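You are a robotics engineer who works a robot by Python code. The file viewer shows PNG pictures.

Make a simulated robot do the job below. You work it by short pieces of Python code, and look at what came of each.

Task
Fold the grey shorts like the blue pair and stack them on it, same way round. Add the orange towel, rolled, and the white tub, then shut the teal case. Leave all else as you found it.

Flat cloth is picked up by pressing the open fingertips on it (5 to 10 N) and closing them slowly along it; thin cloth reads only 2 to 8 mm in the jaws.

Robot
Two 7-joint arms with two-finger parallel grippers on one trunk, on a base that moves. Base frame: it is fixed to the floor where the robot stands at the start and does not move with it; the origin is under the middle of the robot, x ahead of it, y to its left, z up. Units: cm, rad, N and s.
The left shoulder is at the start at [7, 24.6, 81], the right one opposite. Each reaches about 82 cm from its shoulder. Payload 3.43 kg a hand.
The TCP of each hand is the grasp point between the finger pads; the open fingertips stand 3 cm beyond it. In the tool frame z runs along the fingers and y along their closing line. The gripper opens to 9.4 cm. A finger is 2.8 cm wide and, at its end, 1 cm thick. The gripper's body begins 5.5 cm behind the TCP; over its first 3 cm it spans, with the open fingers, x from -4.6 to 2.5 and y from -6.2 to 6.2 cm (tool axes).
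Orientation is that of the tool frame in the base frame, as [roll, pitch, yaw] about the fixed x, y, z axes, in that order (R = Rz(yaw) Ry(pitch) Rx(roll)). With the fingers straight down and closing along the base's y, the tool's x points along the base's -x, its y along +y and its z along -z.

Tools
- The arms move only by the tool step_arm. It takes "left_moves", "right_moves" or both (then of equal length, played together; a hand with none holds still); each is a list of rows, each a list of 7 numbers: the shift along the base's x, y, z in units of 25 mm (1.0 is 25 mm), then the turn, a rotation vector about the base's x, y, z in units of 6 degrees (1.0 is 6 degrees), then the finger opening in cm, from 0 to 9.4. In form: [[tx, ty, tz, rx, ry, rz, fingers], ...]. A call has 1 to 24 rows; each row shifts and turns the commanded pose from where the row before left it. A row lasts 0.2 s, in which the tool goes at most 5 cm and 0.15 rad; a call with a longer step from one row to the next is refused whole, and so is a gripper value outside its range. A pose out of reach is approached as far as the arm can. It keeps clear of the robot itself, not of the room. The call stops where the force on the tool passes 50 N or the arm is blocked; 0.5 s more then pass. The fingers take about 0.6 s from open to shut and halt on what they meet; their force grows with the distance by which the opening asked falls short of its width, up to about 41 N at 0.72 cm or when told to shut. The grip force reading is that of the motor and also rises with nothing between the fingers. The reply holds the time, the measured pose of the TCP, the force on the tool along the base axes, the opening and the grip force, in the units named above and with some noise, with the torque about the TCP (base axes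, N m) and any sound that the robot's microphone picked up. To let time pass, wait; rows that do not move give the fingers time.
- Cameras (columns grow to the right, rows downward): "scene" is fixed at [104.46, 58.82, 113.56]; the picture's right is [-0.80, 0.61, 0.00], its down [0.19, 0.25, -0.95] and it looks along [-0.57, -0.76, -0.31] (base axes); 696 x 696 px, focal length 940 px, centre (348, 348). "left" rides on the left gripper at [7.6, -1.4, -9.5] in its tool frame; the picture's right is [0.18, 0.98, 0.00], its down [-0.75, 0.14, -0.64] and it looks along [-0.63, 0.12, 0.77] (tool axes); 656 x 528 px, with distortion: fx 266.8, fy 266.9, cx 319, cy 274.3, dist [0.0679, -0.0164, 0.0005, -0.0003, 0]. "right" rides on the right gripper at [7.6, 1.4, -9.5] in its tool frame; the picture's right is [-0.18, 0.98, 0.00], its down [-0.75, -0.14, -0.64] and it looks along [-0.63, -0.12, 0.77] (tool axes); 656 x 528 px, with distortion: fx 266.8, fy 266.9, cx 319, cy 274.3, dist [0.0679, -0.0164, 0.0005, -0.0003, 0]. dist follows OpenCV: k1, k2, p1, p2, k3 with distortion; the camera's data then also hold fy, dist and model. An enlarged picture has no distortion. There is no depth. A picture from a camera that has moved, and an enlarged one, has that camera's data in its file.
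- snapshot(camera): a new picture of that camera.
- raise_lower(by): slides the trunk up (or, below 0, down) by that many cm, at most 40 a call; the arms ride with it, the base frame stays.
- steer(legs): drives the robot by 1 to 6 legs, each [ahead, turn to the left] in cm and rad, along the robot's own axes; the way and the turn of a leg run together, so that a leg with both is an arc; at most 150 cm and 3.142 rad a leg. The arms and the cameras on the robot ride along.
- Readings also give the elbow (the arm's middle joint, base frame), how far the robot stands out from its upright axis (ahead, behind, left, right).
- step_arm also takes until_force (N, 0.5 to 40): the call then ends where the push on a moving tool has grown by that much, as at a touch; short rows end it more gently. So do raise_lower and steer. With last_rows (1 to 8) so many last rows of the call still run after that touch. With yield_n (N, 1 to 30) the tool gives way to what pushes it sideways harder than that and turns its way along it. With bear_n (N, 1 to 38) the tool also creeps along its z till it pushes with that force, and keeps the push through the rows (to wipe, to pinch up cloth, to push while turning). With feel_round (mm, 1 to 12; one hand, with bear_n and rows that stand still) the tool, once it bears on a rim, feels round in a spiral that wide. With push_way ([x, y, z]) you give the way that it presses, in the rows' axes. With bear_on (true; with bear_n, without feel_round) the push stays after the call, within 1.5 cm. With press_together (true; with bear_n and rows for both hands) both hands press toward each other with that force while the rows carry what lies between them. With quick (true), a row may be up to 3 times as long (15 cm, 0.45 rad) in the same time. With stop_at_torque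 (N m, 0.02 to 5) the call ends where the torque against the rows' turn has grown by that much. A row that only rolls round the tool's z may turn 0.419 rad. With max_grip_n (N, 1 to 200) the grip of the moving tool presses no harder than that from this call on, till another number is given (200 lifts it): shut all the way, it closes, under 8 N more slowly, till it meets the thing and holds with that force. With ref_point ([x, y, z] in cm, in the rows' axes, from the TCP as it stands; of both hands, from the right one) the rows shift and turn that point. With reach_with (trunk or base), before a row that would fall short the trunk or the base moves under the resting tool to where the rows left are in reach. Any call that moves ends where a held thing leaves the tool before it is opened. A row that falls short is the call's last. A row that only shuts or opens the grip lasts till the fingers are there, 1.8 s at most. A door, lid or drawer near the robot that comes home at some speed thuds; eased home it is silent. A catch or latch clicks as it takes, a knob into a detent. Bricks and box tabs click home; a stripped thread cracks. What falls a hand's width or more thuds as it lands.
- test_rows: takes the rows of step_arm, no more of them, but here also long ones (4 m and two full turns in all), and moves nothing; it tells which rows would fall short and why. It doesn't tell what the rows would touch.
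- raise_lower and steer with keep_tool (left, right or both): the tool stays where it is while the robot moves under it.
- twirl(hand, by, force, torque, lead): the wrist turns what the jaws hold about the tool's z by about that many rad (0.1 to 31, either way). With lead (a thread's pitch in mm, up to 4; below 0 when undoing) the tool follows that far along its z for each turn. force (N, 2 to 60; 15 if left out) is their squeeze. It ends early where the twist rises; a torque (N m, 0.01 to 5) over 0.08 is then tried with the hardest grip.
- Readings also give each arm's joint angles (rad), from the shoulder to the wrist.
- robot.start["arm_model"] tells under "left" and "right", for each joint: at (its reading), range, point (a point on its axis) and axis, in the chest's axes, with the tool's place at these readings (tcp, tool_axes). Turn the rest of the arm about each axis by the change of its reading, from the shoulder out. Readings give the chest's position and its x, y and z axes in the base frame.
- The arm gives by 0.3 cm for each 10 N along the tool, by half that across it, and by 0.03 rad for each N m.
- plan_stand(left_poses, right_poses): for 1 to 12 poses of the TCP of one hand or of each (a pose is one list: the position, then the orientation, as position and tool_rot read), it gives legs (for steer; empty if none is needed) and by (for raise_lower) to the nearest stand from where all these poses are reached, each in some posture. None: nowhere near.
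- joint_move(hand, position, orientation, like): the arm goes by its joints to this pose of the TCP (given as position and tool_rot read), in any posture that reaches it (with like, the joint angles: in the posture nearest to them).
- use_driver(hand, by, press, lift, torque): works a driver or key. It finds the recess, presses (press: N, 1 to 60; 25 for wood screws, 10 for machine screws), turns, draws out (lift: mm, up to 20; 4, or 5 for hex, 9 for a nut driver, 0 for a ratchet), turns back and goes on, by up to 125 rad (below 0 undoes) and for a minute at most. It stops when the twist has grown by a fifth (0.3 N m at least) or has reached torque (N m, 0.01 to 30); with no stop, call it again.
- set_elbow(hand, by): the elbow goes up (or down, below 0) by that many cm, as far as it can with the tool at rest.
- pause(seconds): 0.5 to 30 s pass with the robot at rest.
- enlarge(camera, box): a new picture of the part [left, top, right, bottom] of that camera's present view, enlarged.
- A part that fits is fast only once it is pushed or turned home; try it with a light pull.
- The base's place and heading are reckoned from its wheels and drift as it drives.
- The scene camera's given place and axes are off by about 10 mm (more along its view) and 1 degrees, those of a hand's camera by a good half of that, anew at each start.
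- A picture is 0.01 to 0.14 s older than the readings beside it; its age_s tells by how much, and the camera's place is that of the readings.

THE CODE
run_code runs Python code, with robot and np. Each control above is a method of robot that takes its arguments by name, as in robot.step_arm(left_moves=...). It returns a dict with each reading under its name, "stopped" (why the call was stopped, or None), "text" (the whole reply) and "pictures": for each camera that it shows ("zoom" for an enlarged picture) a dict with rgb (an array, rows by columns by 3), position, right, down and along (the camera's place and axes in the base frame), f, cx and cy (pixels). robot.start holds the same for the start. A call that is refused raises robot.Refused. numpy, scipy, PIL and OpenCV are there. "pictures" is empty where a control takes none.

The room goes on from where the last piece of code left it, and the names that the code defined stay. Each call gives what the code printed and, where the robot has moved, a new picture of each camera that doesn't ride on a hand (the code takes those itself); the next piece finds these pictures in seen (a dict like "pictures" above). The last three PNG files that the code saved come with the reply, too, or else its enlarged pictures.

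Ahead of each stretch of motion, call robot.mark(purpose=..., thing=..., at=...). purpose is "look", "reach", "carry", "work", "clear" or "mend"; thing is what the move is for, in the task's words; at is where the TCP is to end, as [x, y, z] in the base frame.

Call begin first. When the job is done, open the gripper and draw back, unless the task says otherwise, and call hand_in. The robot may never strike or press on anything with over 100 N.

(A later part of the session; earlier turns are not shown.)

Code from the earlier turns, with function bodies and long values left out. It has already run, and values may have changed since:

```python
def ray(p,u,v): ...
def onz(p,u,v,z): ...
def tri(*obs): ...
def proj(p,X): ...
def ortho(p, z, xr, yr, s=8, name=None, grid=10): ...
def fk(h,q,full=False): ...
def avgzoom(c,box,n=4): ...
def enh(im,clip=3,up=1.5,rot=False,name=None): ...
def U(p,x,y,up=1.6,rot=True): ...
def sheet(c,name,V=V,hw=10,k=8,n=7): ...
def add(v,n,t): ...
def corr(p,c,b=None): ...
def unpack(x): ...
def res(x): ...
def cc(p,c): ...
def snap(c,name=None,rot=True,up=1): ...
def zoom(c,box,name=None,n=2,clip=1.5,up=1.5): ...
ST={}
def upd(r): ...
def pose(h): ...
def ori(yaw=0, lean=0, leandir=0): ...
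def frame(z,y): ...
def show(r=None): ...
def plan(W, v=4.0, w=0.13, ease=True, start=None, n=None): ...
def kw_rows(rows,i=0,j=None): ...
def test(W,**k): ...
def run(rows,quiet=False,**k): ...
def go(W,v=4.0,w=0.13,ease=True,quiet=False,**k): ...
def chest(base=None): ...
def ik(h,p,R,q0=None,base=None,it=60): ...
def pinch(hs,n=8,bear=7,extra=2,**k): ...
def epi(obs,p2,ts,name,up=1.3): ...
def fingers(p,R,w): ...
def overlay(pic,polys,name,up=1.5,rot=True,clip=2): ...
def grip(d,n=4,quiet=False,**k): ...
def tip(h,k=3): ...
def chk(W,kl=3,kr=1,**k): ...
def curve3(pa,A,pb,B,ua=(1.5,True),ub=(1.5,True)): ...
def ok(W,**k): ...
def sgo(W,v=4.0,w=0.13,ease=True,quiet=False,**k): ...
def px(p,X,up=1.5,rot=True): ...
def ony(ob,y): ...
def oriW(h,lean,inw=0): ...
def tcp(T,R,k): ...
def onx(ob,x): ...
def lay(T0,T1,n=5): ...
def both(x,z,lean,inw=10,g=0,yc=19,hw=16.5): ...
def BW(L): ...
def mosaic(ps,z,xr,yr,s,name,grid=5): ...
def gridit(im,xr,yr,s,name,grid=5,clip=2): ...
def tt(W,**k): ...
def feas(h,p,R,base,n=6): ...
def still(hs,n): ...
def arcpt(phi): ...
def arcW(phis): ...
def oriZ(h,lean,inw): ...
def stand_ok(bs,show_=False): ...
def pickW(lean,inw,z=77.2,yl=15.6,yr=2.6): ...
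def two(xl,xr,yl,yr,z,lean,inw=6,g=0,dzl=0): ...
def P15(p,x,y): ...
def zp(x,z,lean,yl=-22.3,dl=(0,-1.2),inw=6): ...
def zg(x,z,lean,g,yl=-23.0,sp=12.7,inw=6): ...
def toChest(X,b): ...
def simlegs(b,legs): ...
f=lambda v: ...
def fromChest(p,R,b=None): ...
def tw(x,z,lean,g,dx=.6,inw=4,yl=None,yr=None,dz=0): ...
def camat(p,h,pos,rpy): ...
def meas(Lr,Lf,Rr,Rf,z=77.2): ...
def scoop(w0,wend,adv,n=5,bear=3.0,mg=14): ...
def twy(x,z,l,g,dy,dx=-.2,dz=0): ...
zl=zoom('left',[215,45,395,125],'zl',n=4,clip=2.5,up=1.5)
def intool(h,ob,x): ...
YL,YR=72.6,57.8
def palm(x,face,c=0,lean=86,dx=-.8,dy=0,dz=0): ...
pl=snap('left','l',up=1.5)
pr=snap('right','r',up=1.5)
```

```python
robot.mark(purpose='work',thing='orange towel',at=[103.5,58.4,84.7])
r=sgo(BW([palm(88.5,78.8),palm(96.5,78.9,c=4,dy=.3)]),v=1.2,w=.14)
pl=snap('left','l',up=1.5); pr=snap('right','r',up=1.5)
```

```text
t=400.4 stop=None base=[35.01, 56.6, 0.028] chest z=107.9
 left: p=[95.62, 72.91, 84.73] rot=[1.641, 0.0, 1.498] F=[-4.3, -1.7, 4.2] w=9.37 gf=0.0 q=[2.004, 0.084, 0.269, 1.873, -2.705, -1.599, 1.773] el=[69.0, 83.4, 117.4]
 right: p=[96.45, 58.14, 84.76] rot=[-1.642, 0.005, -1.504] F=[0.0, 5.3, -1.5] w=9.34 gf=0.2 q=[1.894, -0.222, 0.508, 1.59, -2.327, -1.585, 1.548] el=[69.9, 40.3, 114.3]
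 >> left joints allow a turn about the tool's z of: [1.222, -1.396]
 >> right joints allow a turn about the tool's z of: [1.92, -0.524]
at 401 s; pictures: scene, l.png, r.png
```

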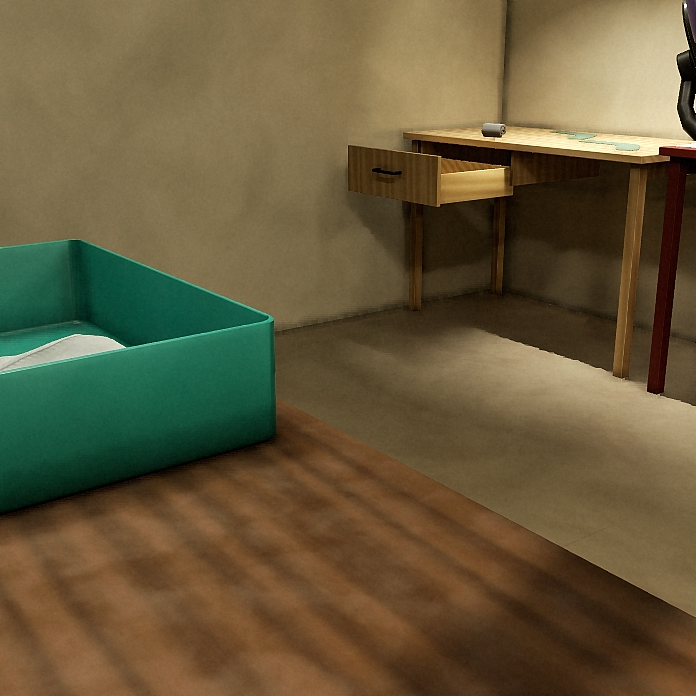

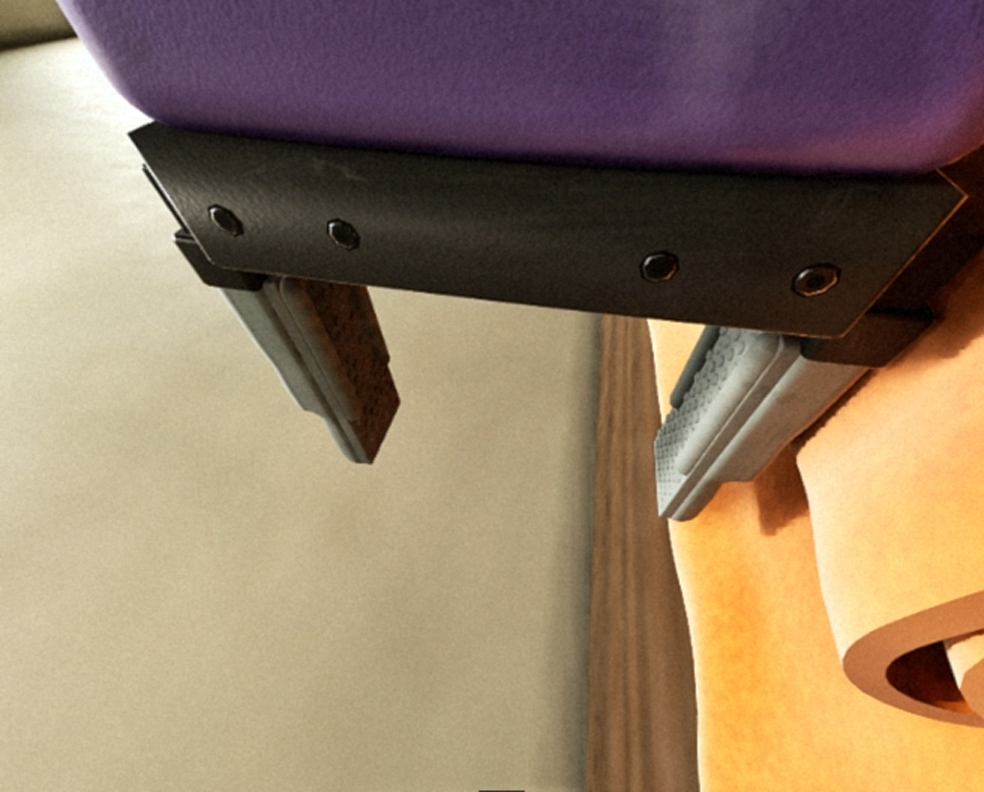

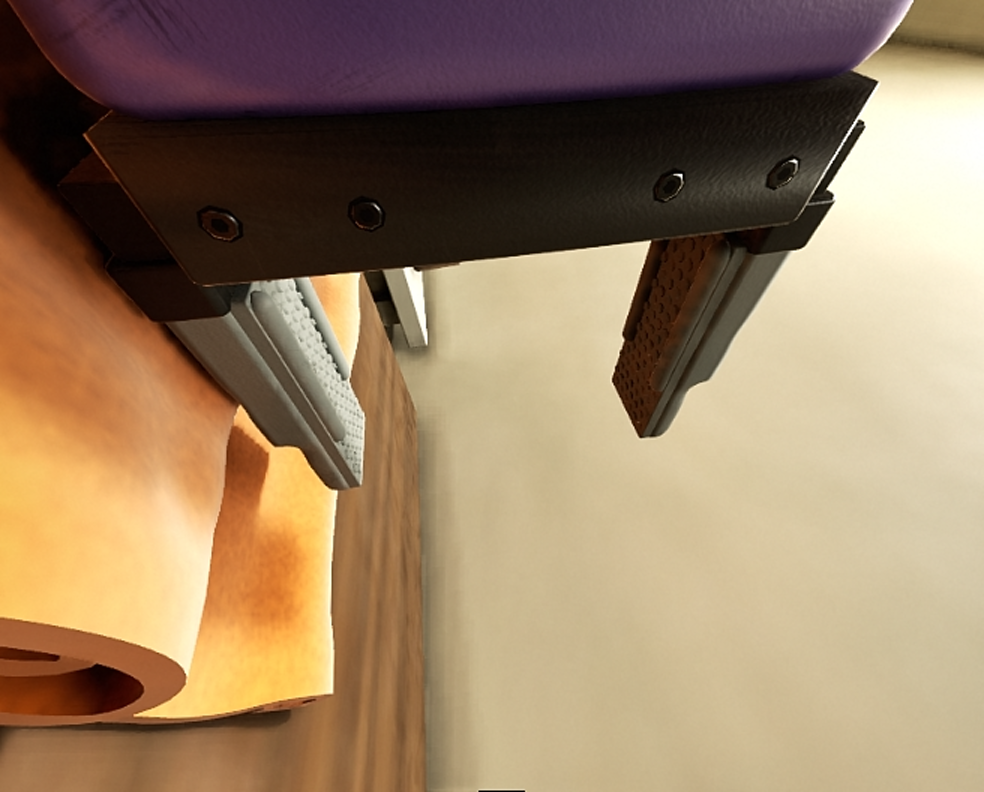

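```python
for q in [(843,662),(950,645)]: print('L',[ony(U(pl,*q,1.5,True),y).round(1).tolist() for y in (78.3,78.8,79.2)])
for q in [(186,678),(95,665)]: print('R',[ony(U(pr,*q,1.5,True),y).round(1).tolist() for y in (51.5,52,52.5)])
print(onz(*U(pr,333,693,1.5,True),77))
zl=zoom('left',[0,20,130,150],'zl',n=3,clip=2.5,up=1.5)
zr=zoom('right',[500,20,656,150],'zr',n=3,clip=2.5,up=1.5)
```

```text
L [[94.1, 78.3, 78.8], [92.6, 78.8, 80.0], [91.4, 79.2, 80.9]]
L [[92.6, 78.3, 78.6], [91.4, 78.8, 79.7], [90.5, 79.2, 80.7]]
R [[94.8, 51.5, 79.4], [96.6, 52.0, 78.1], [98.4, 52.5, 76.9]]
R [[93.4, 51.5, 79.2], [94.9, 52.0, 77.9], [96.4, 52.5, 76.6]]
[106.08887715  52.96940535  77.        ]
at 401 s; pictures: zl.png, zr.png
```

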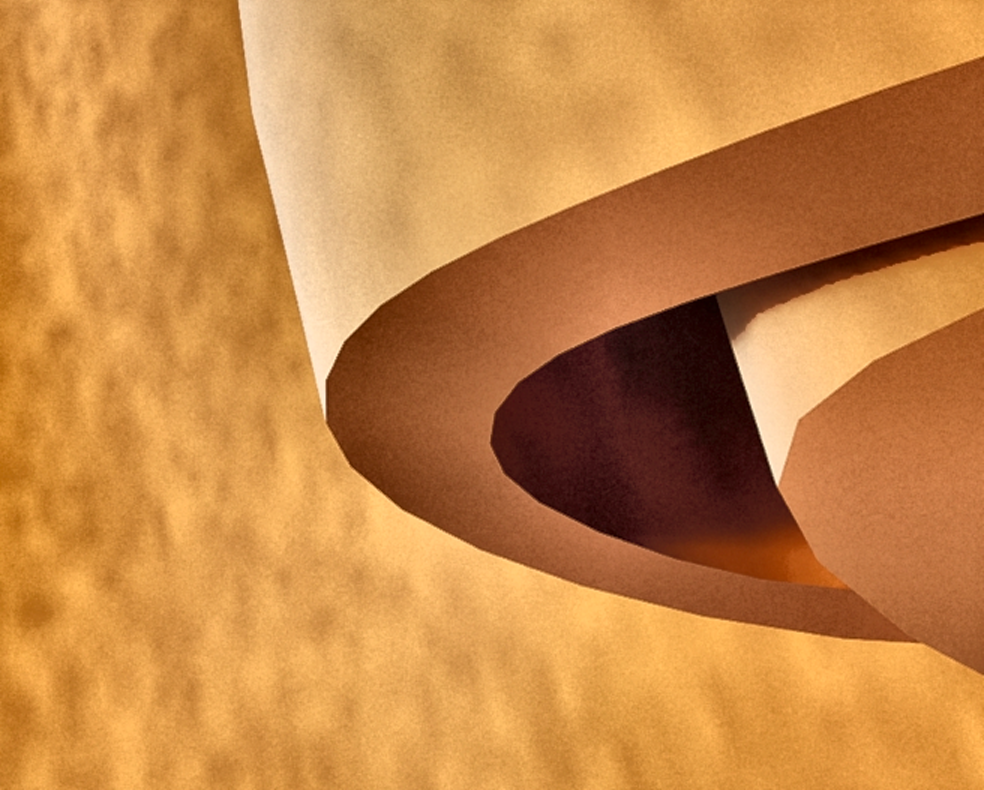

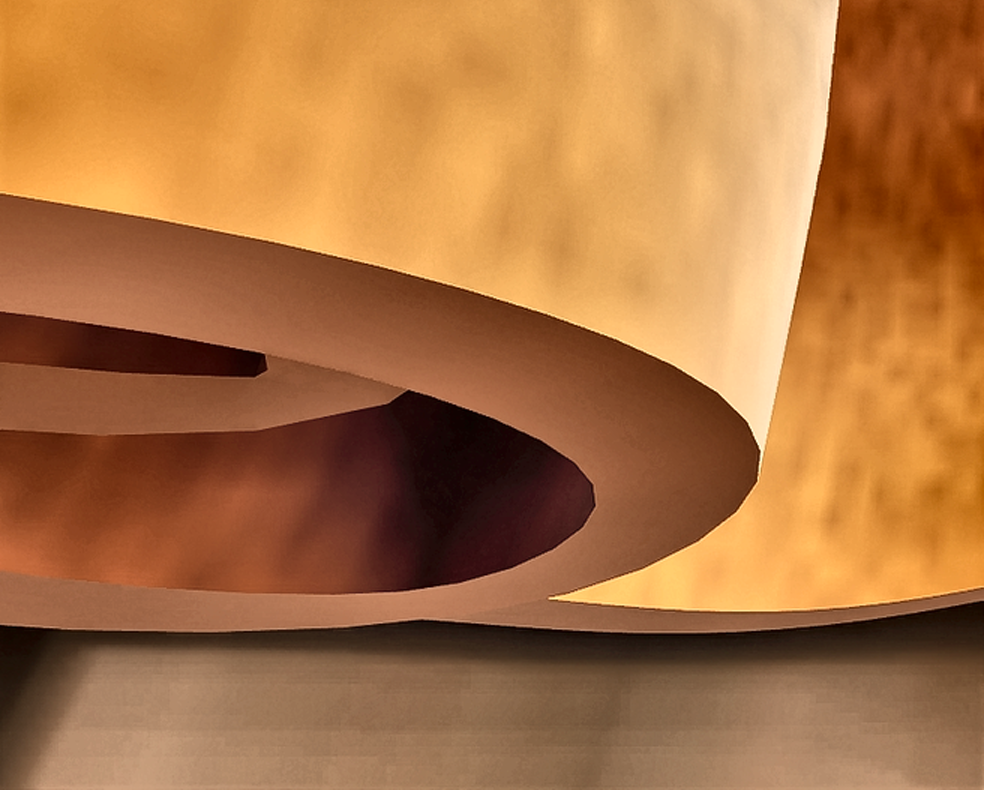

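```python
r=sgo(BW([palm(103.5,78.85,c=7.5,dy=.6)]),v=1.3,w=.14)
YL+=.6;YR+=.6
robot.mark(purpose='reach',thing='orange towel',at=[96,58.4,87])
r=sgo(BW([palm(103.3,80.6,c=4),palm(99.5,81.2),palm(96.3,80.7)]),v=2.2,w=.14)
pl=snap('left','l',up=1.5); pr=snap('right','r',up=1.5)
```

```text
t=402.6 stop=None base=[35.01, 56.6, 0.028] chest z=107.88
 left: p=[102.69, 73.23, 84.48] rot=[1.635, 0.007, 1.497] F=[-5.2, -1.0, 4.7] w=9.41 gf=0.0 q=[1.944, -0.059, 0.155, 1.587, -2.735, -1.356, 1.827] el=[69.6, 79.6, 115.7]
 right: p=[103.45, 58.39, 84.48] rot=[-1.637, 0.0, -1.496] F=[-0.8, 5.3, -1.0] w=9.34 gf=0.0 q=[1.803, -0.262, 0.419, 1.288, -2.431, -1.314, 1.438] el=[70.1, 41.2, 111.6]
 >> left joints allow a turn about the tool's z of: [0.873, -1.396]
 >> right joints allow a turn about the tool's z of: [1.92, -0.698]
t=404.5 stop=None base=[35.01, 56.6, 0.028] chest z=107.85
 left: p=[95.57, 73.17, 86.89] rot=[1.639, 0.005, 1.506] F=[-4.1, -1.3, 3.8] w=9.41 gf=0.1 q=[2.101, -0.005, 0.211, 1.923, -2.641, -1.574, 1.855] el=[68.0, 80.9, 120.0]
 right: p=[96.43, 58.34, 86.86] rot=[-1.639, 0.007, -1.501] F=[-0.1, 4.7, -1.7] w=9.34 gf=0.0 q=[1.925, -0.162, 0.571, 1.634, -2.347, -1.595, 1.494] el=[70.1, 38.8, 115.4]
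 >> left joints allow a turn about the tool's z of: [0.873, -1.571]
 >> right joints allow a turn about the tool's z of: [2.094, -0.698]
at 404 s; pictures: scene, l.png, r.png
```

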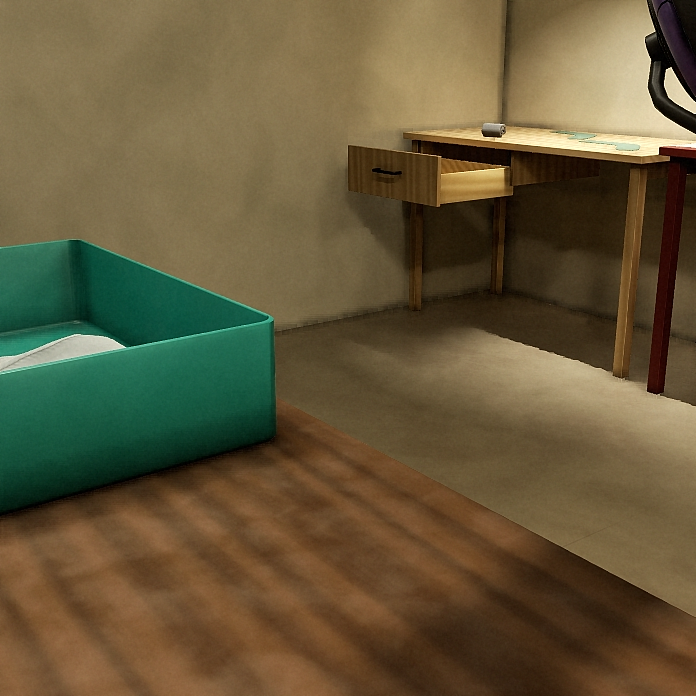

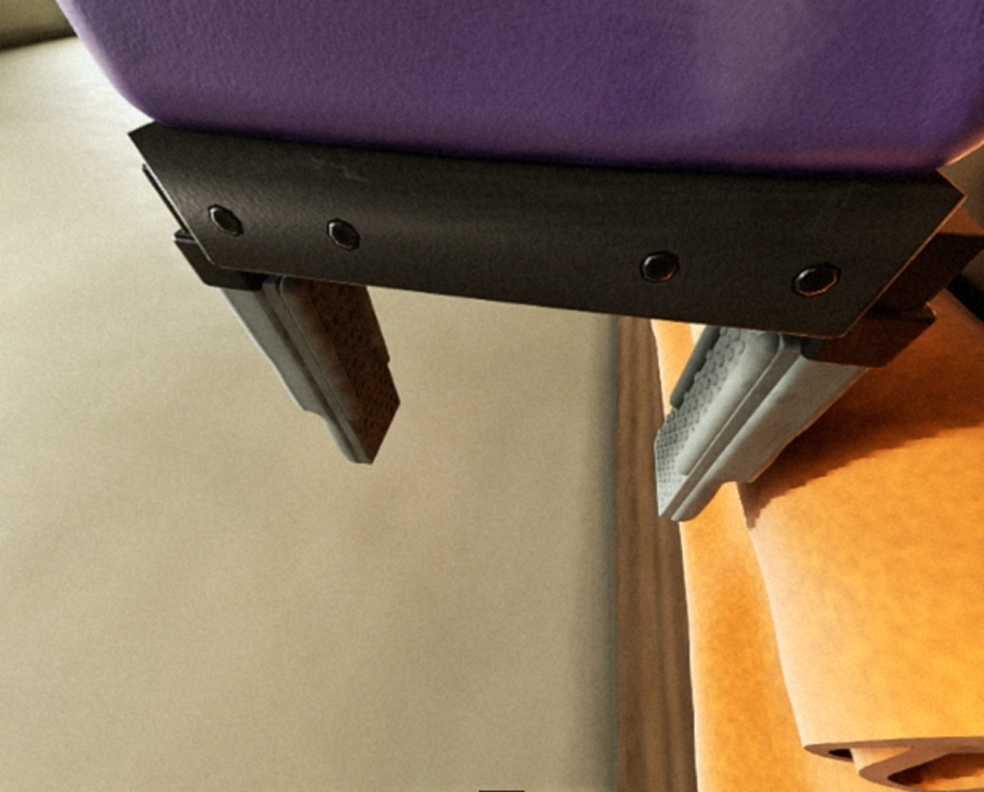

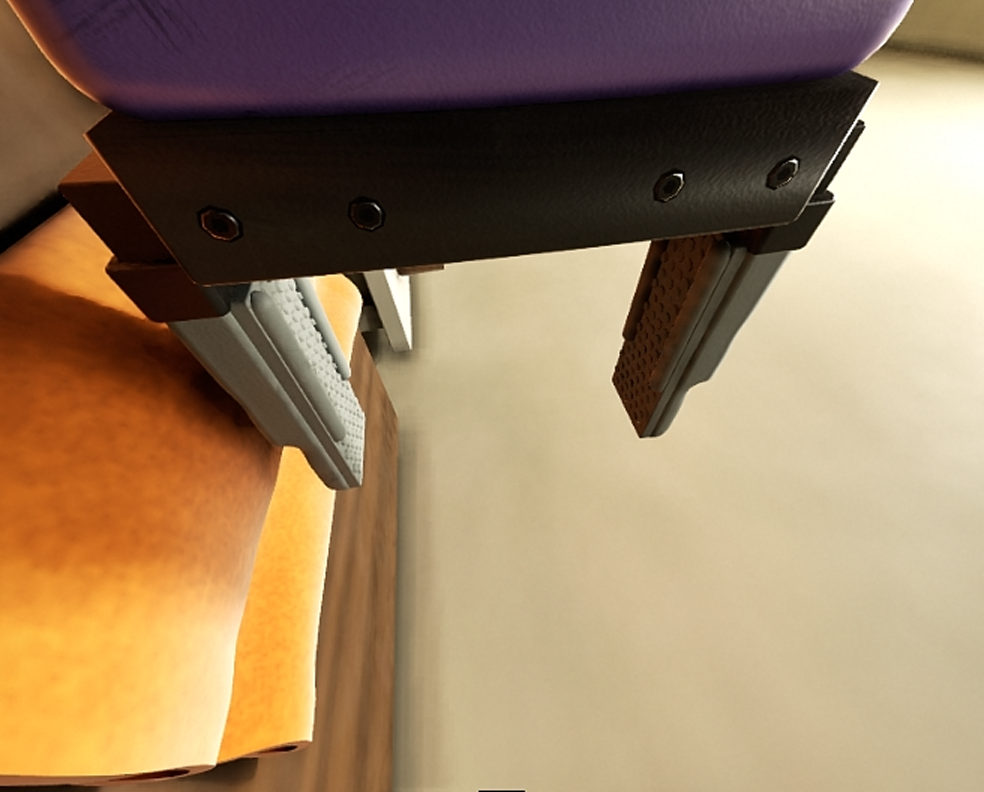

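```python
for q in [(745,520),(775,630),(805,745)]: print('L',[onz(*U(pl,*q,1.5,True),z).round(1).tolist() for z in (79,79.5,80)])
for q in [(280,470),(240,630),(217,762)]: print('R',[onz(*U(pr,*q,1.5,True),z).round(1).tolist() for z in (79,79.5,80)])
for q in [(683,540),(692,660),(698,785)]: print('Lend',[onz(*U(pl,*q,1.5,True),z).round(1).tolist() for z in (77,77.6)])
for q in [(335,495),(320,620),(312,742)]: print('Rend',[onz(*U(pr,*q,1.5,True),z).round(1).tolist() for z in (77,77.6)])
zl=zoom('left',[0,0,140,70],'zl',n=3,clip=2.5,up=1.5)
zr=zoom('right',[430,0,656,80],'zr',n=3,clip=2.5,up=1.5)
```

```text
L [[98.8, 73.6, 79.0], [98.0, 74.0, 79.5], [97.2, 74.5, 80.0]]
L [[98.7, 76.6, 79.0], [97.9, 76.9, 79.5], [97.1, 77.2, 80.0]]
L [[98.7, 78.8, 79.0], [97.9, 79.0, 79.5], [97.1, 79.1, 80.0]]
R [[99.9, 58.7, 79.0], [99.1, 58.1, 79.5], [98.2, 57.5, 80.0]]
R [[99.8, 53.9, 79.0], [99.0, 53.6, 79.5], [98.2, 53.3, 80.0]]
R [[100.2, 51.4, 79.0], [99.3, 51.3, 79.5], [98.5, 51.2, 80.0]]
Lend [[108.0, 70.0, 77.0], [106.6, 70.7, 77.6]]
Lend [[108.7, 75.2, 77.0], [107.3, 75.6, 77.6]]
Lend [[109.6, 79.2, 77.0], [108.1, 79.3, 77.6]]
Rend [[109.1, 63.1, 77.0], [107.8, 62.2, 77.6]]
Rend [[109.2, 56.7, 77.0], [107.8, 56.2, 77.6]]
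Rend [[109.9, 52.5, 77.0], [108.5, 52.4, 77.6]]
at 404 s; pictures: zl.png, zr.png
```

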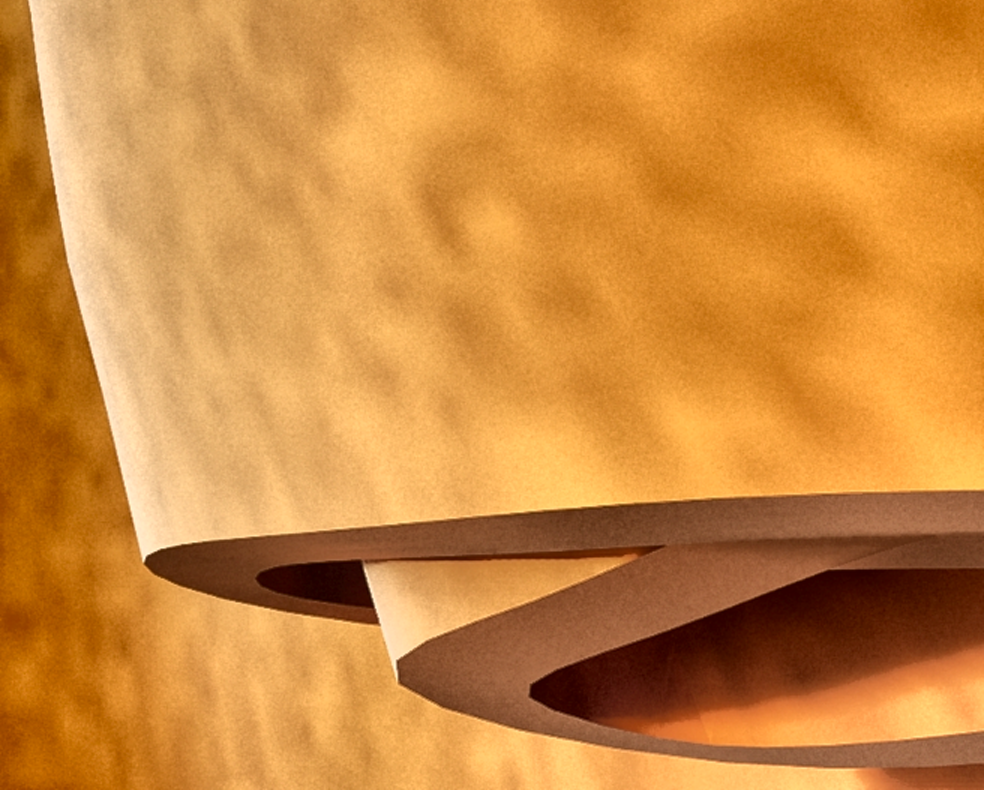

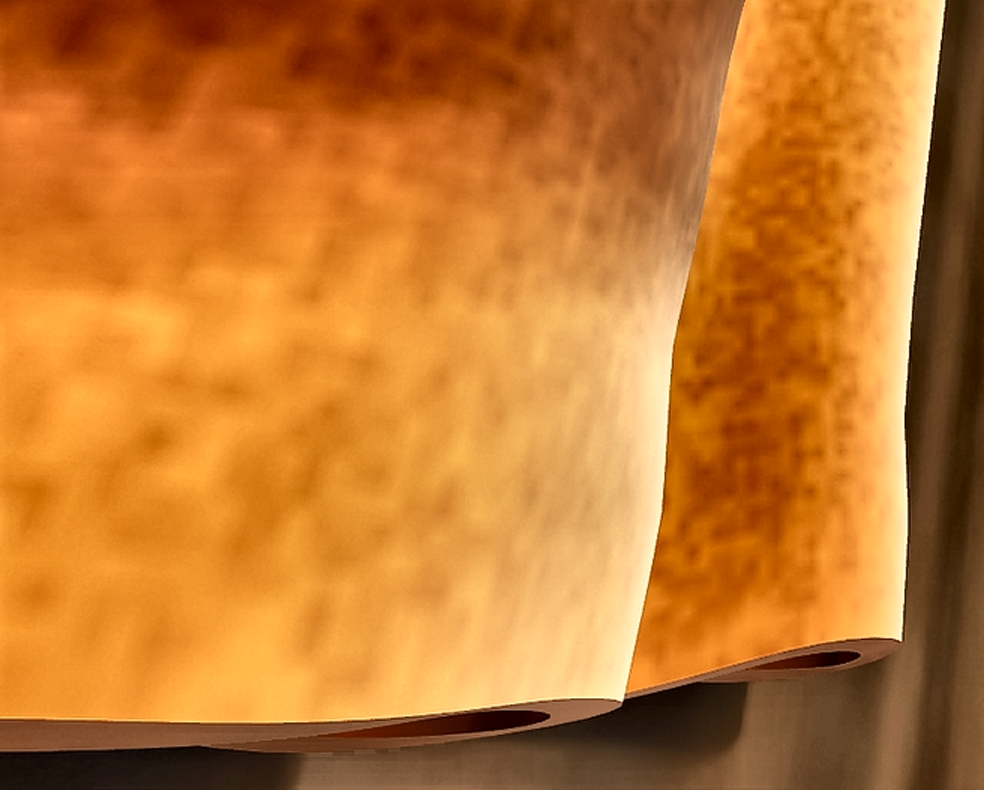

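```python
robot.mark(purpose='work',thing='orange towel',at=[110,58.6,85.3])
r=sgo(BW([palm(96.3,79.25),palm(103,79.4,c=3.3,dy=.1),palm(110,79.65,c=6.5,dy=.2)]),v=1.2,w=.14)
YL+=.2;YR+=.2
robot.mark(purpose='reach',thing='orange towel',at=[101,58.6,87])
r=sgo(BW([palm(109.8,81.4,c=4),palm(106,82.0,lean=78),twy(102.5,85,48,9.4,0,dx=-.8)]),v=2.2,w=.14)
pl=snap('left','l',up=1.5); pr=snap('right','r',up=1.5)
```

```text
t=407.9 stop=None base=[35.01, 56.6, 0.028] chest z=107.85
 left: p=[109.22, 73.36, 85.37] rot=[1.646, 0.002, 1.497] F=[-4.7, -1.5, 4.2] w=9.41 gf=0.1 q=[1.864, -0.099, 0.103, 1.293, -2.808, -1.087, 1.775] el=[70.1, 78.6, 113.3]
 right: p=[109.9, 58.61, 85.35] rot=[-1.639, 0.007, -1.501] F=[-0.4, 5.7, -1.2] w=9.34 gf=0.1 q=[1.67, -0.278, 0.386, 0.932, -2.505, -1.044, 1.276] el=[70.3, 41.5, 107.9]
 >> left joints allow a turn about the tool's z of: [1.047, -1.222]
 >> right joints allow a turn about the tool's z of: [1.92, -4.363]
t=410.1 stop=None base=[35.01, 56.6, 0.028] chest z=107.9
 left: p=[99.44, 73.64, 87.02] rot=[2.299, 0.045, 1.525] F=[-3.5, -1.9, 2.6] w=9.41 gf=0.0 q=[2.334, -0.072, 0.15, 1.74, -2.782, -0.305, 1.419] el=[64.5, 79.1, 125.7]
 right: p=[100.35, 58.39, 86.98] rot=[-2.302, 0.044, -1.522] F=[-0.7, 2.0, -1.4] w=9.34 gf=0.0 q=[2.122, -0.141, 0.571, 1.44, -1.737, -0.665, 0.534] el=[68.2, 38.1, 120.7]
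 >> left joints allow a turn about the tool's z of: [4.538, -2.967]
 >> right joints allow a turn about the tool's z of: [2.618, -2.618]
at 410 s; pictures: scene, l.png, r.png
```

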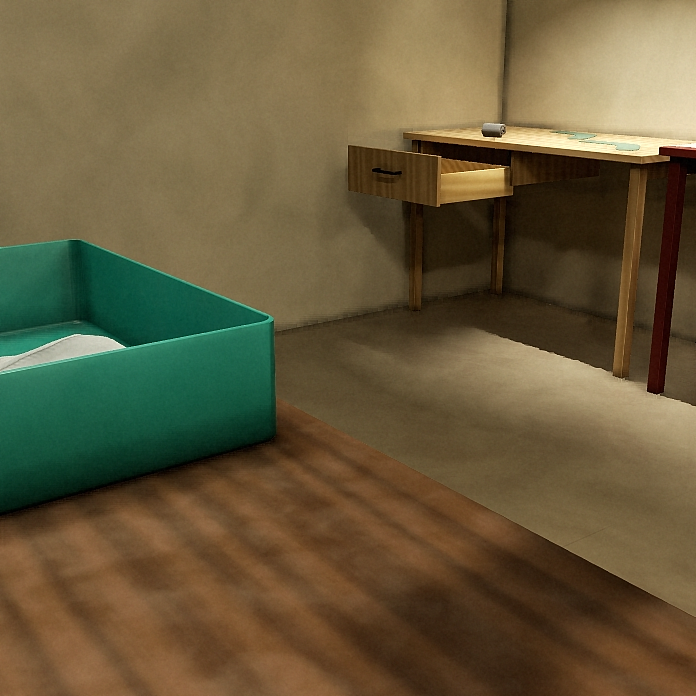

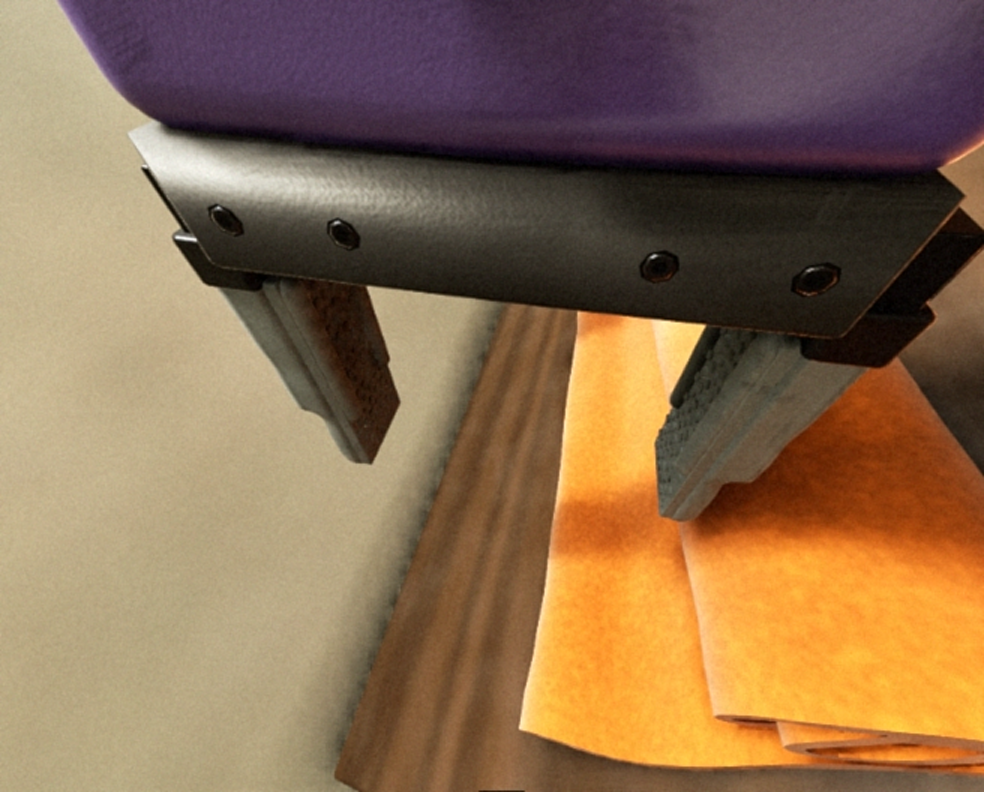

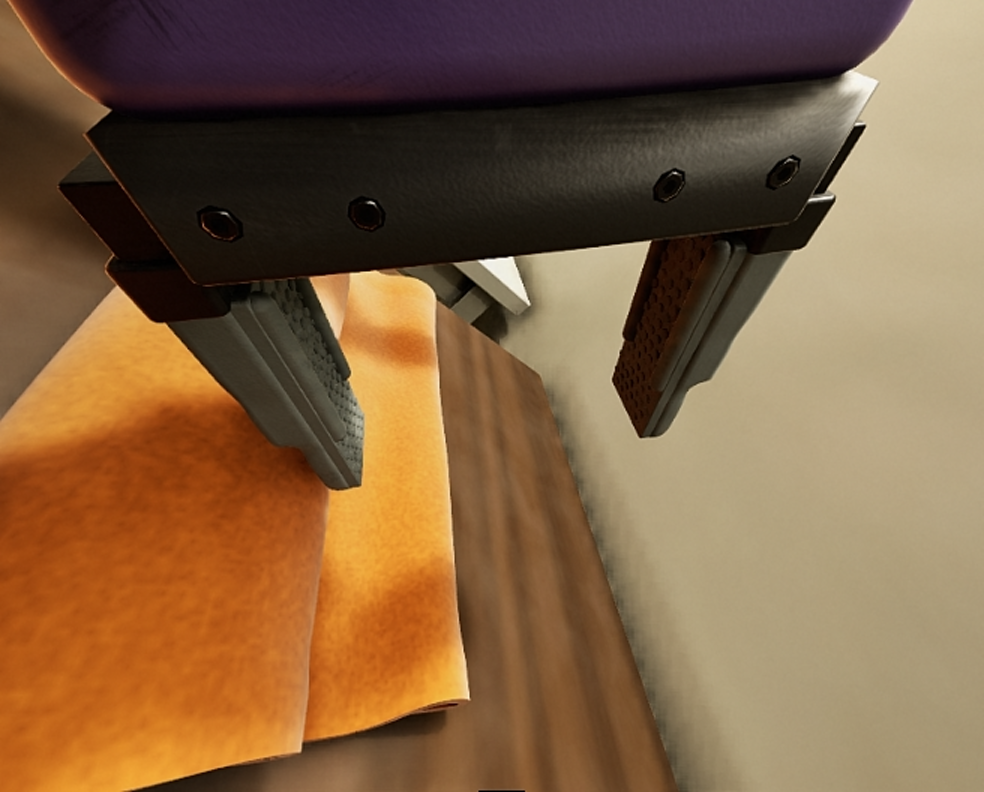

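```python
meas([(983,480),(900,365)],[(714,715),(690,580),(655,330)],[(2,420),(112,290)],[(300,752),(322,560),(347,290)],z=78)
for q in [(519,728),(555,500),(577,320)]: print('Lend',onz(*U(pl,*q,1.5,True),77).round(1))
for q in [(469,698),(450,500),(435,300)]: print('Rend',onz(*U(pr,*q,1.5,True),77).round(1))
mosaic([pl,pr],78,(84,122),(46,86),20,'ml',grid=2)
zl=zoom('left',[0,0,200,70],'zl',n=3,clip=2.5,up=1.5)
```

```text
Lrear [[91.9, 73.7], [92.0, 69.5]]
Lfront [[99.4, 78.8], [99.6, 75.3], [99.9, 61.3]]
Rrear [[91.9, 58.6], [91.9, 64.3]]
Rfront [[100.6, 51.5], [100.4, 56.3], [99.9, 72.4]]
Lend [108.2  79.7  77. ]
Lend [107.5  69.8  77. ]
Lend [107.4  52.8  77. ]
Rend [107.8  52.4  77. ]
Rend [107.8  60.8  77. ]
Rend [108.4  80.6  77. ]
at 410 s; pictures: ml.png, zl.png
```

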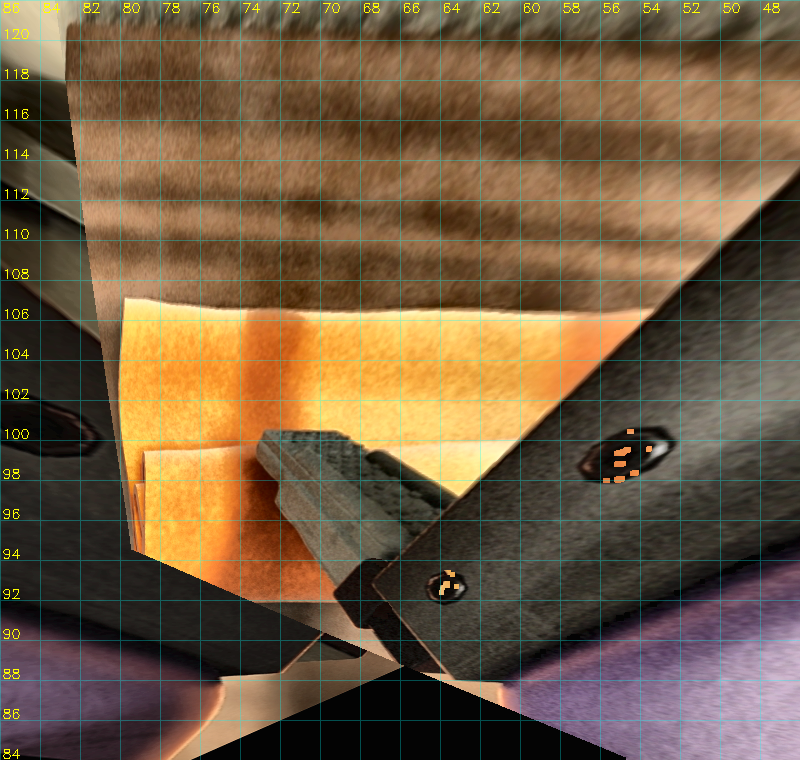

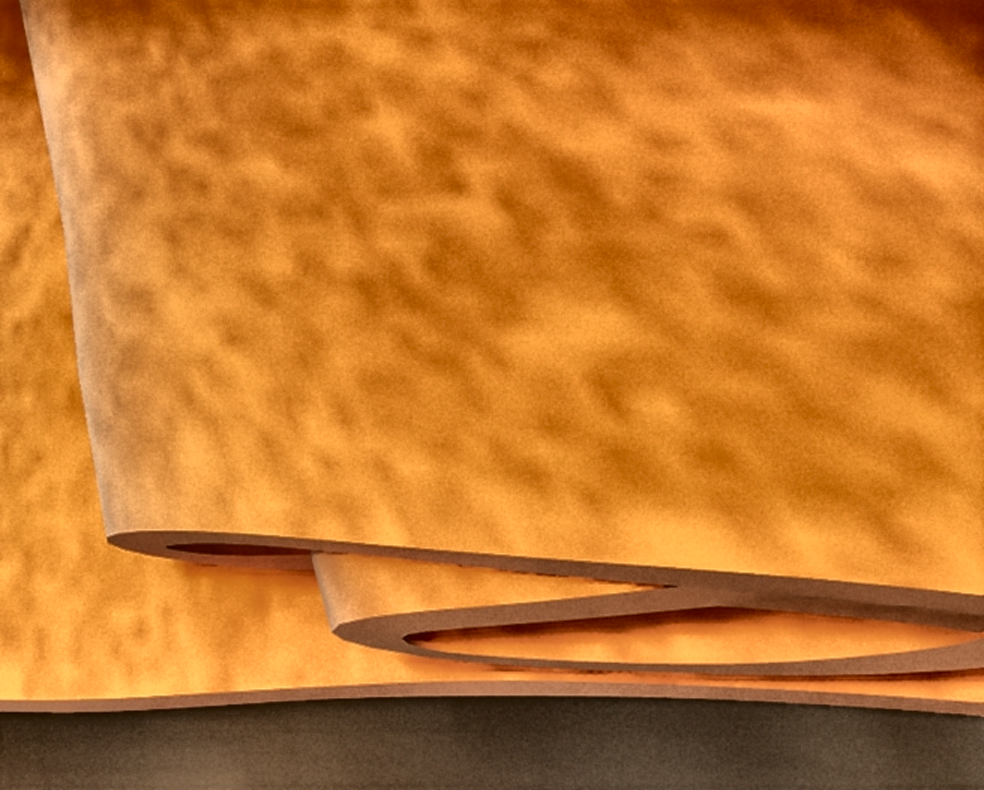

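```python
YL,YR=72.9,57.9
def sc(w,Pf=(96.5,78.3),dx=-.3,g=None):
    l=np.degrees(np.arcsin((Pf[1]-76.1)/(w+1)));a=np.radians(l)
    return twy(Pf[0]-w/2*np.cos(a),Pf[1]-w/2*np.sin(a),l,w if g is None else g,0,dx=dx)
robot.mark(purpose='reach',thing='orange towel',at=[92.6,57.7,80.2])
r=sgo(BW([twy(96,83.5,34,7.5,0,dx=-.5),twy(93.3,80.3,22,6.4,0,dx=-.3),sc(6.2)]),v=2.2,w=.14)
robot.mark(purpose='work',thing='orange towel',at=[84,57.7,93])
r=sgo(BW([sc(5),sc(4),sc(3.2),sc(2.6)]),v=.45,w=.075,ease=False,max_grip_n=22,quiet=True)
r=run({h:np.array([[0,0,0,0,0,0,0]]*2) for h in ['left','right']})
pl=snap('left','l',up=1.5); pr=snap('right','r',up=1.5)
```

```text
t=412.3 stop=None base=[35.01, 56.6, 0.028] chest z=107.84
 left: p=[92.39, 73.12, 80.2] rot=[2.829, 0.072, 1.55] F=[-1.8, -0.4, 3.1] w=6.11 gf=0.6 q=[2.281, -0.298, -0.023, 1.665, -2.555, 0.398, 1.063] el=[64.7, 73.2, 123.7]
 right: p=[92.54, 57.73, 80.23] rot=[-2.829, 0.068, -1.548] F=[-0.8, 0.9, 1.1] w=6.14 gf=0.3 q=[1.965, 0.024, 0.752, 1.424, -1.052, -0.845, -0.096] el=[70.4, 33.8, 117.0]
 >> left joints allow a turn about the tool's z of: [4.189, -0.175]
 >> right joints allow a turn about the tool's z of: [2.793, -2.967]
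t=416.8 stop=None base=[35.01, 56.6, 0.028] chest z=107.95
 left: p=[93.3, 73.05, 80.02] rot=[2.48, 0.049, 1.529] F=[-2.2, -2.1, 5.4] w=1.29 gf=19.9 q=[2.239, 0.033, 0.241, 1.838, -2.482, -0.347, 1.054] el=[66.1, 82.0, 123.7]
 right: p=[93.74, 57.7, 79.97] rot=[-2.477, 0.054, -1.525] F=[-0.3, 3.5, 3.1] w=1.35 gf=18.8 q=[2.108, -0.185, 0.518, 1.585, -1.724, -0.588, 0.623] el=[68.2, 39.2, 120.2]
 >> left joints allow a turn about the tool's z of: [4.538, -2.793]
 >> right joints allow a turn about the tool's z of: [2.443, -1.745]
at 417 s; pictures: scene, l.png, r.png
```

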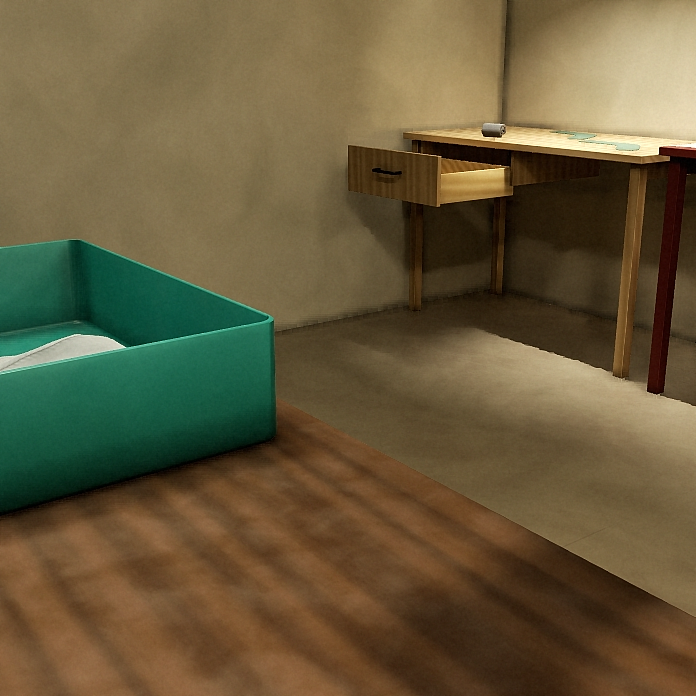

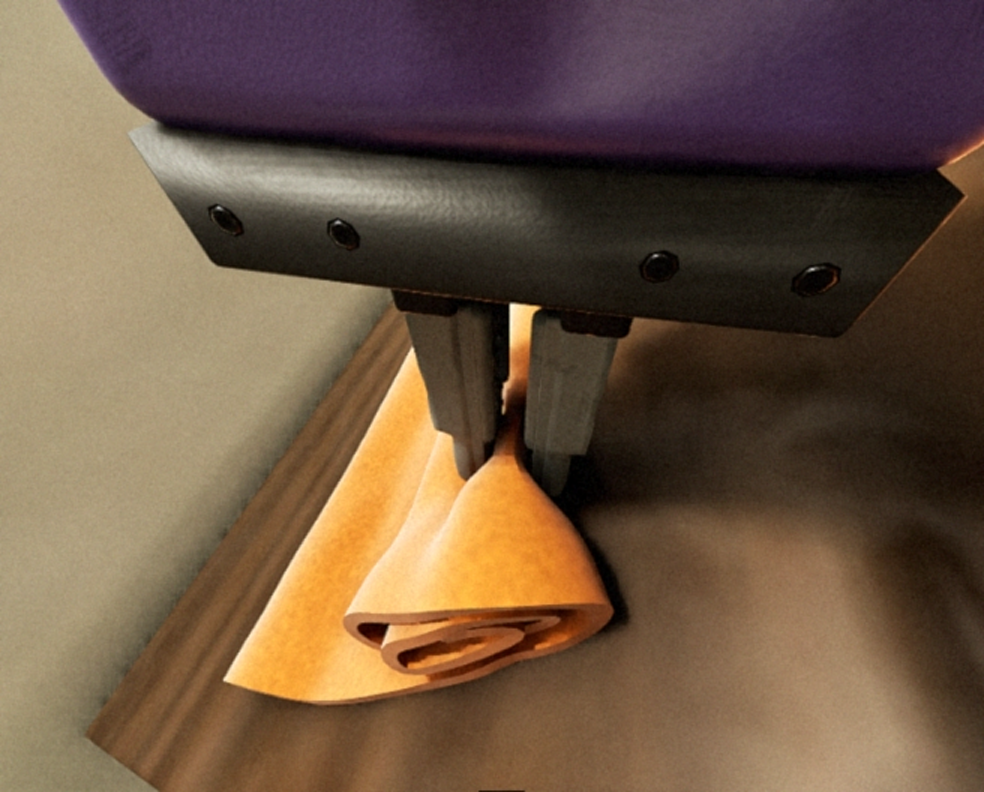

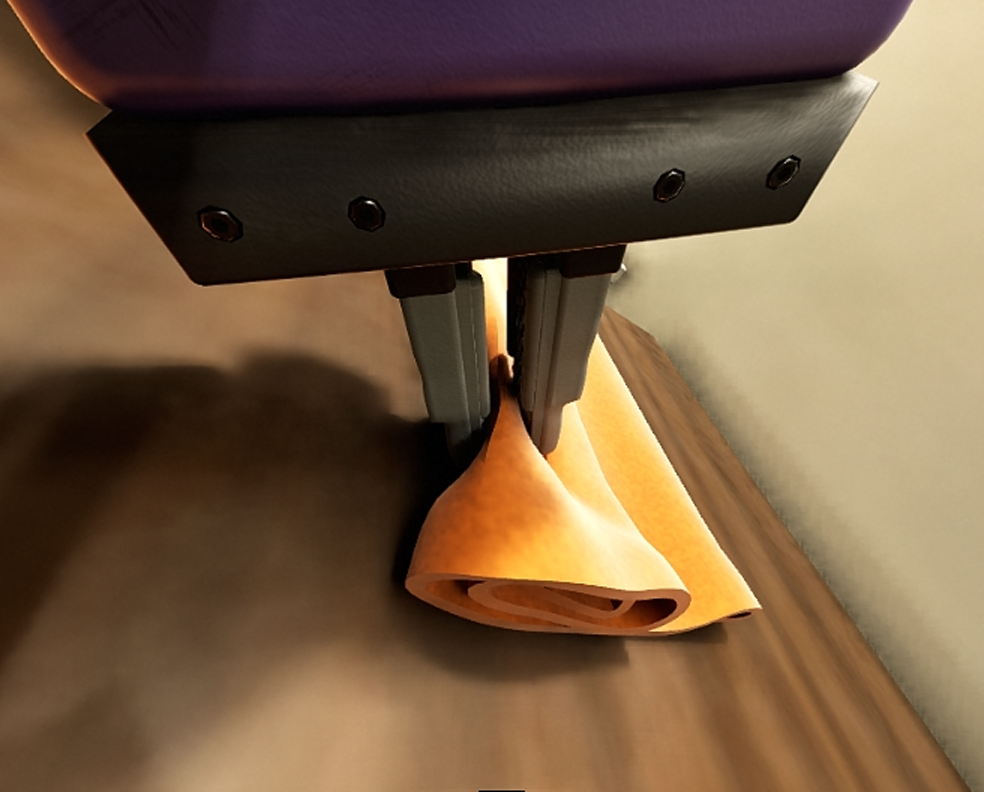

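```python
W=BW([twy(94.5,81,26,0,0,dx=-.3),twy(90,87,2,0,0,dx=-.2),twy(84,91.5,-22,0,0,dx=0),twy(80,92,-36,0,0,dx=0)])
r=sgo(W,v=2.4,w=.12)
pl=snap('left','l',up=1.5); pr=snap('right','r',up=1.5)
```

```text
t=420.6 stop=None base=[35.01, 56.6, 0.028] chest z=107.89
 left: p=[81.87, 73.18, 94.23] rot=[-2.513, 0.059, 1.618] F=[2.2, -2.3, -0.9] w=1.09 gf=19.3 q=[2.182, 0.34, 0.658, 1.389, 0.25, -2.005, -0.386] el=[65.6, 89.6, 122.0]
 right: p=[81.84, 57.64, 94.22] rot=[2.512, 0.059, -1.618] F=[0.1, 0.5, 1.7] w=1.19 gf=19.4 q=[1.974, 0.07, 0.963, 1.141, 0.248, -2.009, -0.068] el=[70.2, 32.9, 117.7]
 >> left joints allow a turn about the tool's z of: [3.665, -3.665]
 >> right joints allow a turn about the tool's z of: [3.316, -3.84]
at 421 s; pictures: scene, l.png, r.png
```

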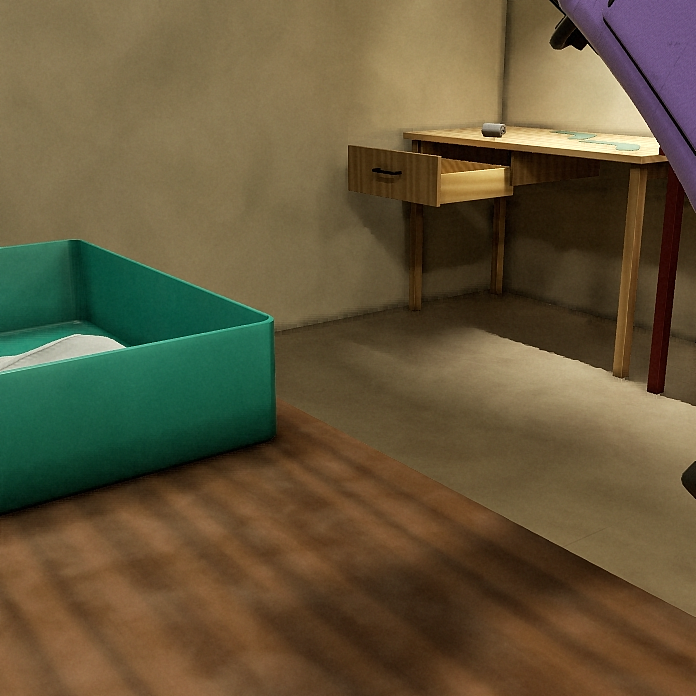

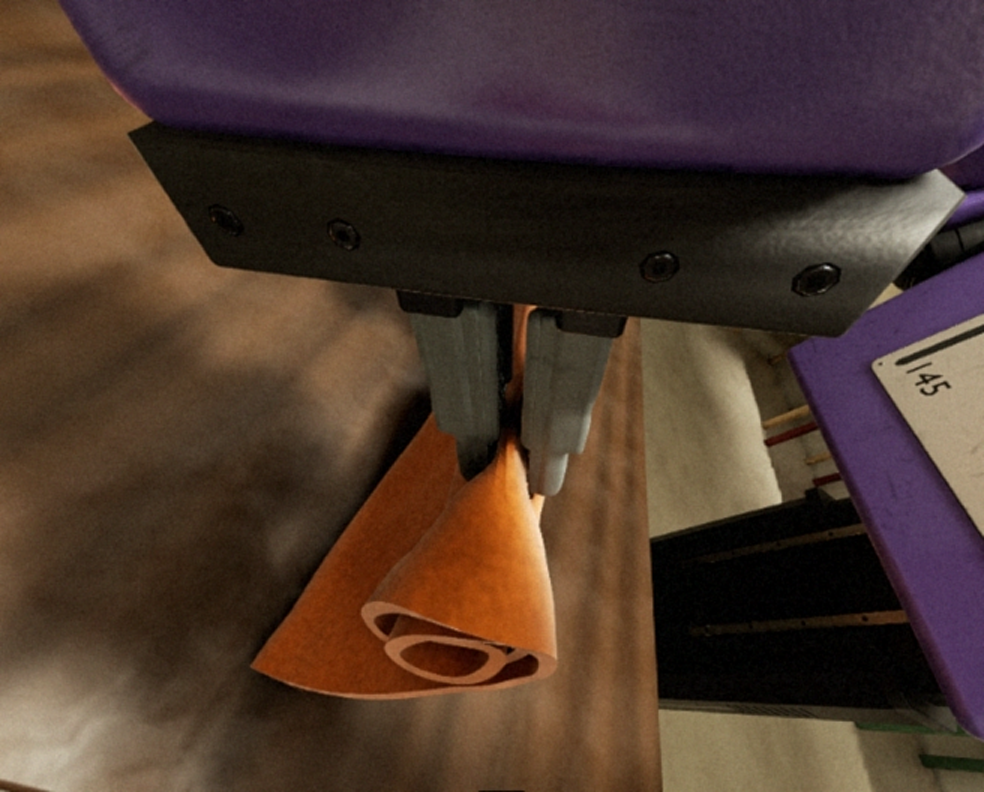

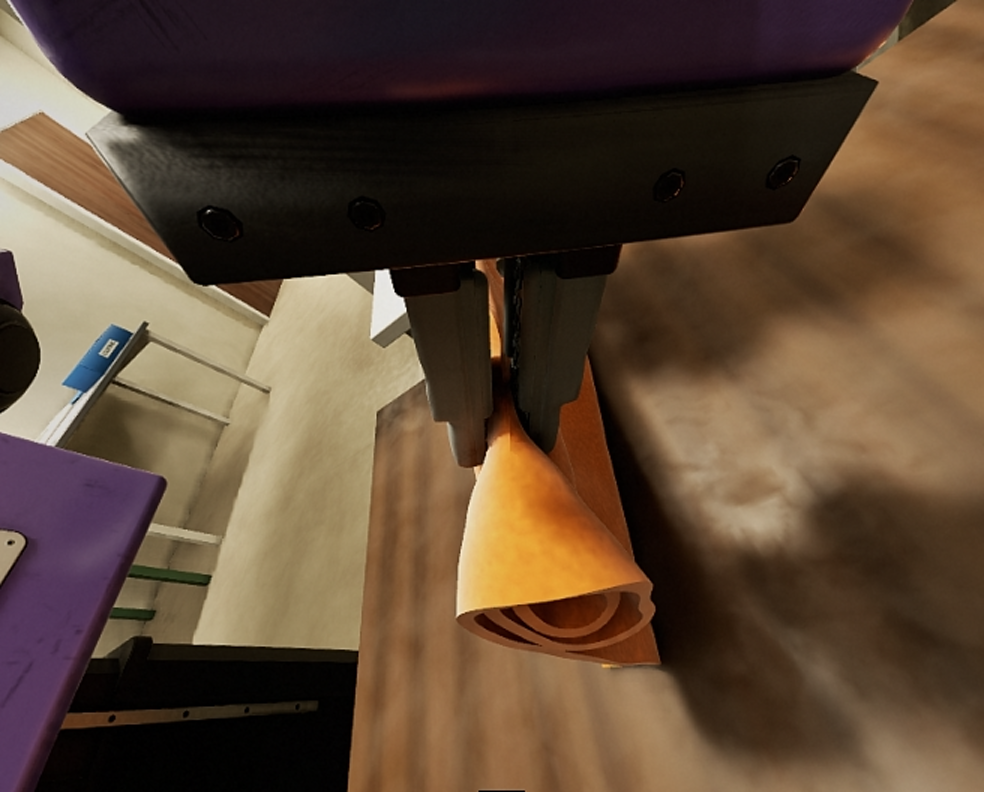

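```python
zl=zoom('left',[270,40,510,200],'zl',n=3,clip=2.5,up=1.5)
zr=zoom('right',[195,60,365,180],'zr',n=4,clip=2.5,up=1.5)
for y in (79.3,79.8,80.3): print('L',ony(U(pl,251,668,1.5,True),y),ony(U(pl,360,697,1.5,True),y))
for y in (51.5,52,52.5): print('R',ony(U(pr,660,663,1.5,True),y),ony(U(pr,605,666,1.5,True),y))
```

```text
L [82.2  79.3  77.38] [77.67 79.3  79.25]
L [83.31 79.8  84.77] [80.14 79.8  86.07]
L [84.42 80.3  92.16] [82.62 80.3  92.9 ]
R [78.83 51.5  80.62] [77.92 51.5  84.23]
R [77.44 52.   76.22] [76.34 52.   80.58]
R [76.05 52.5  71.82] [74.76 52.5  76.93]
at 421 s; pictures: zl.png, zr.png
```

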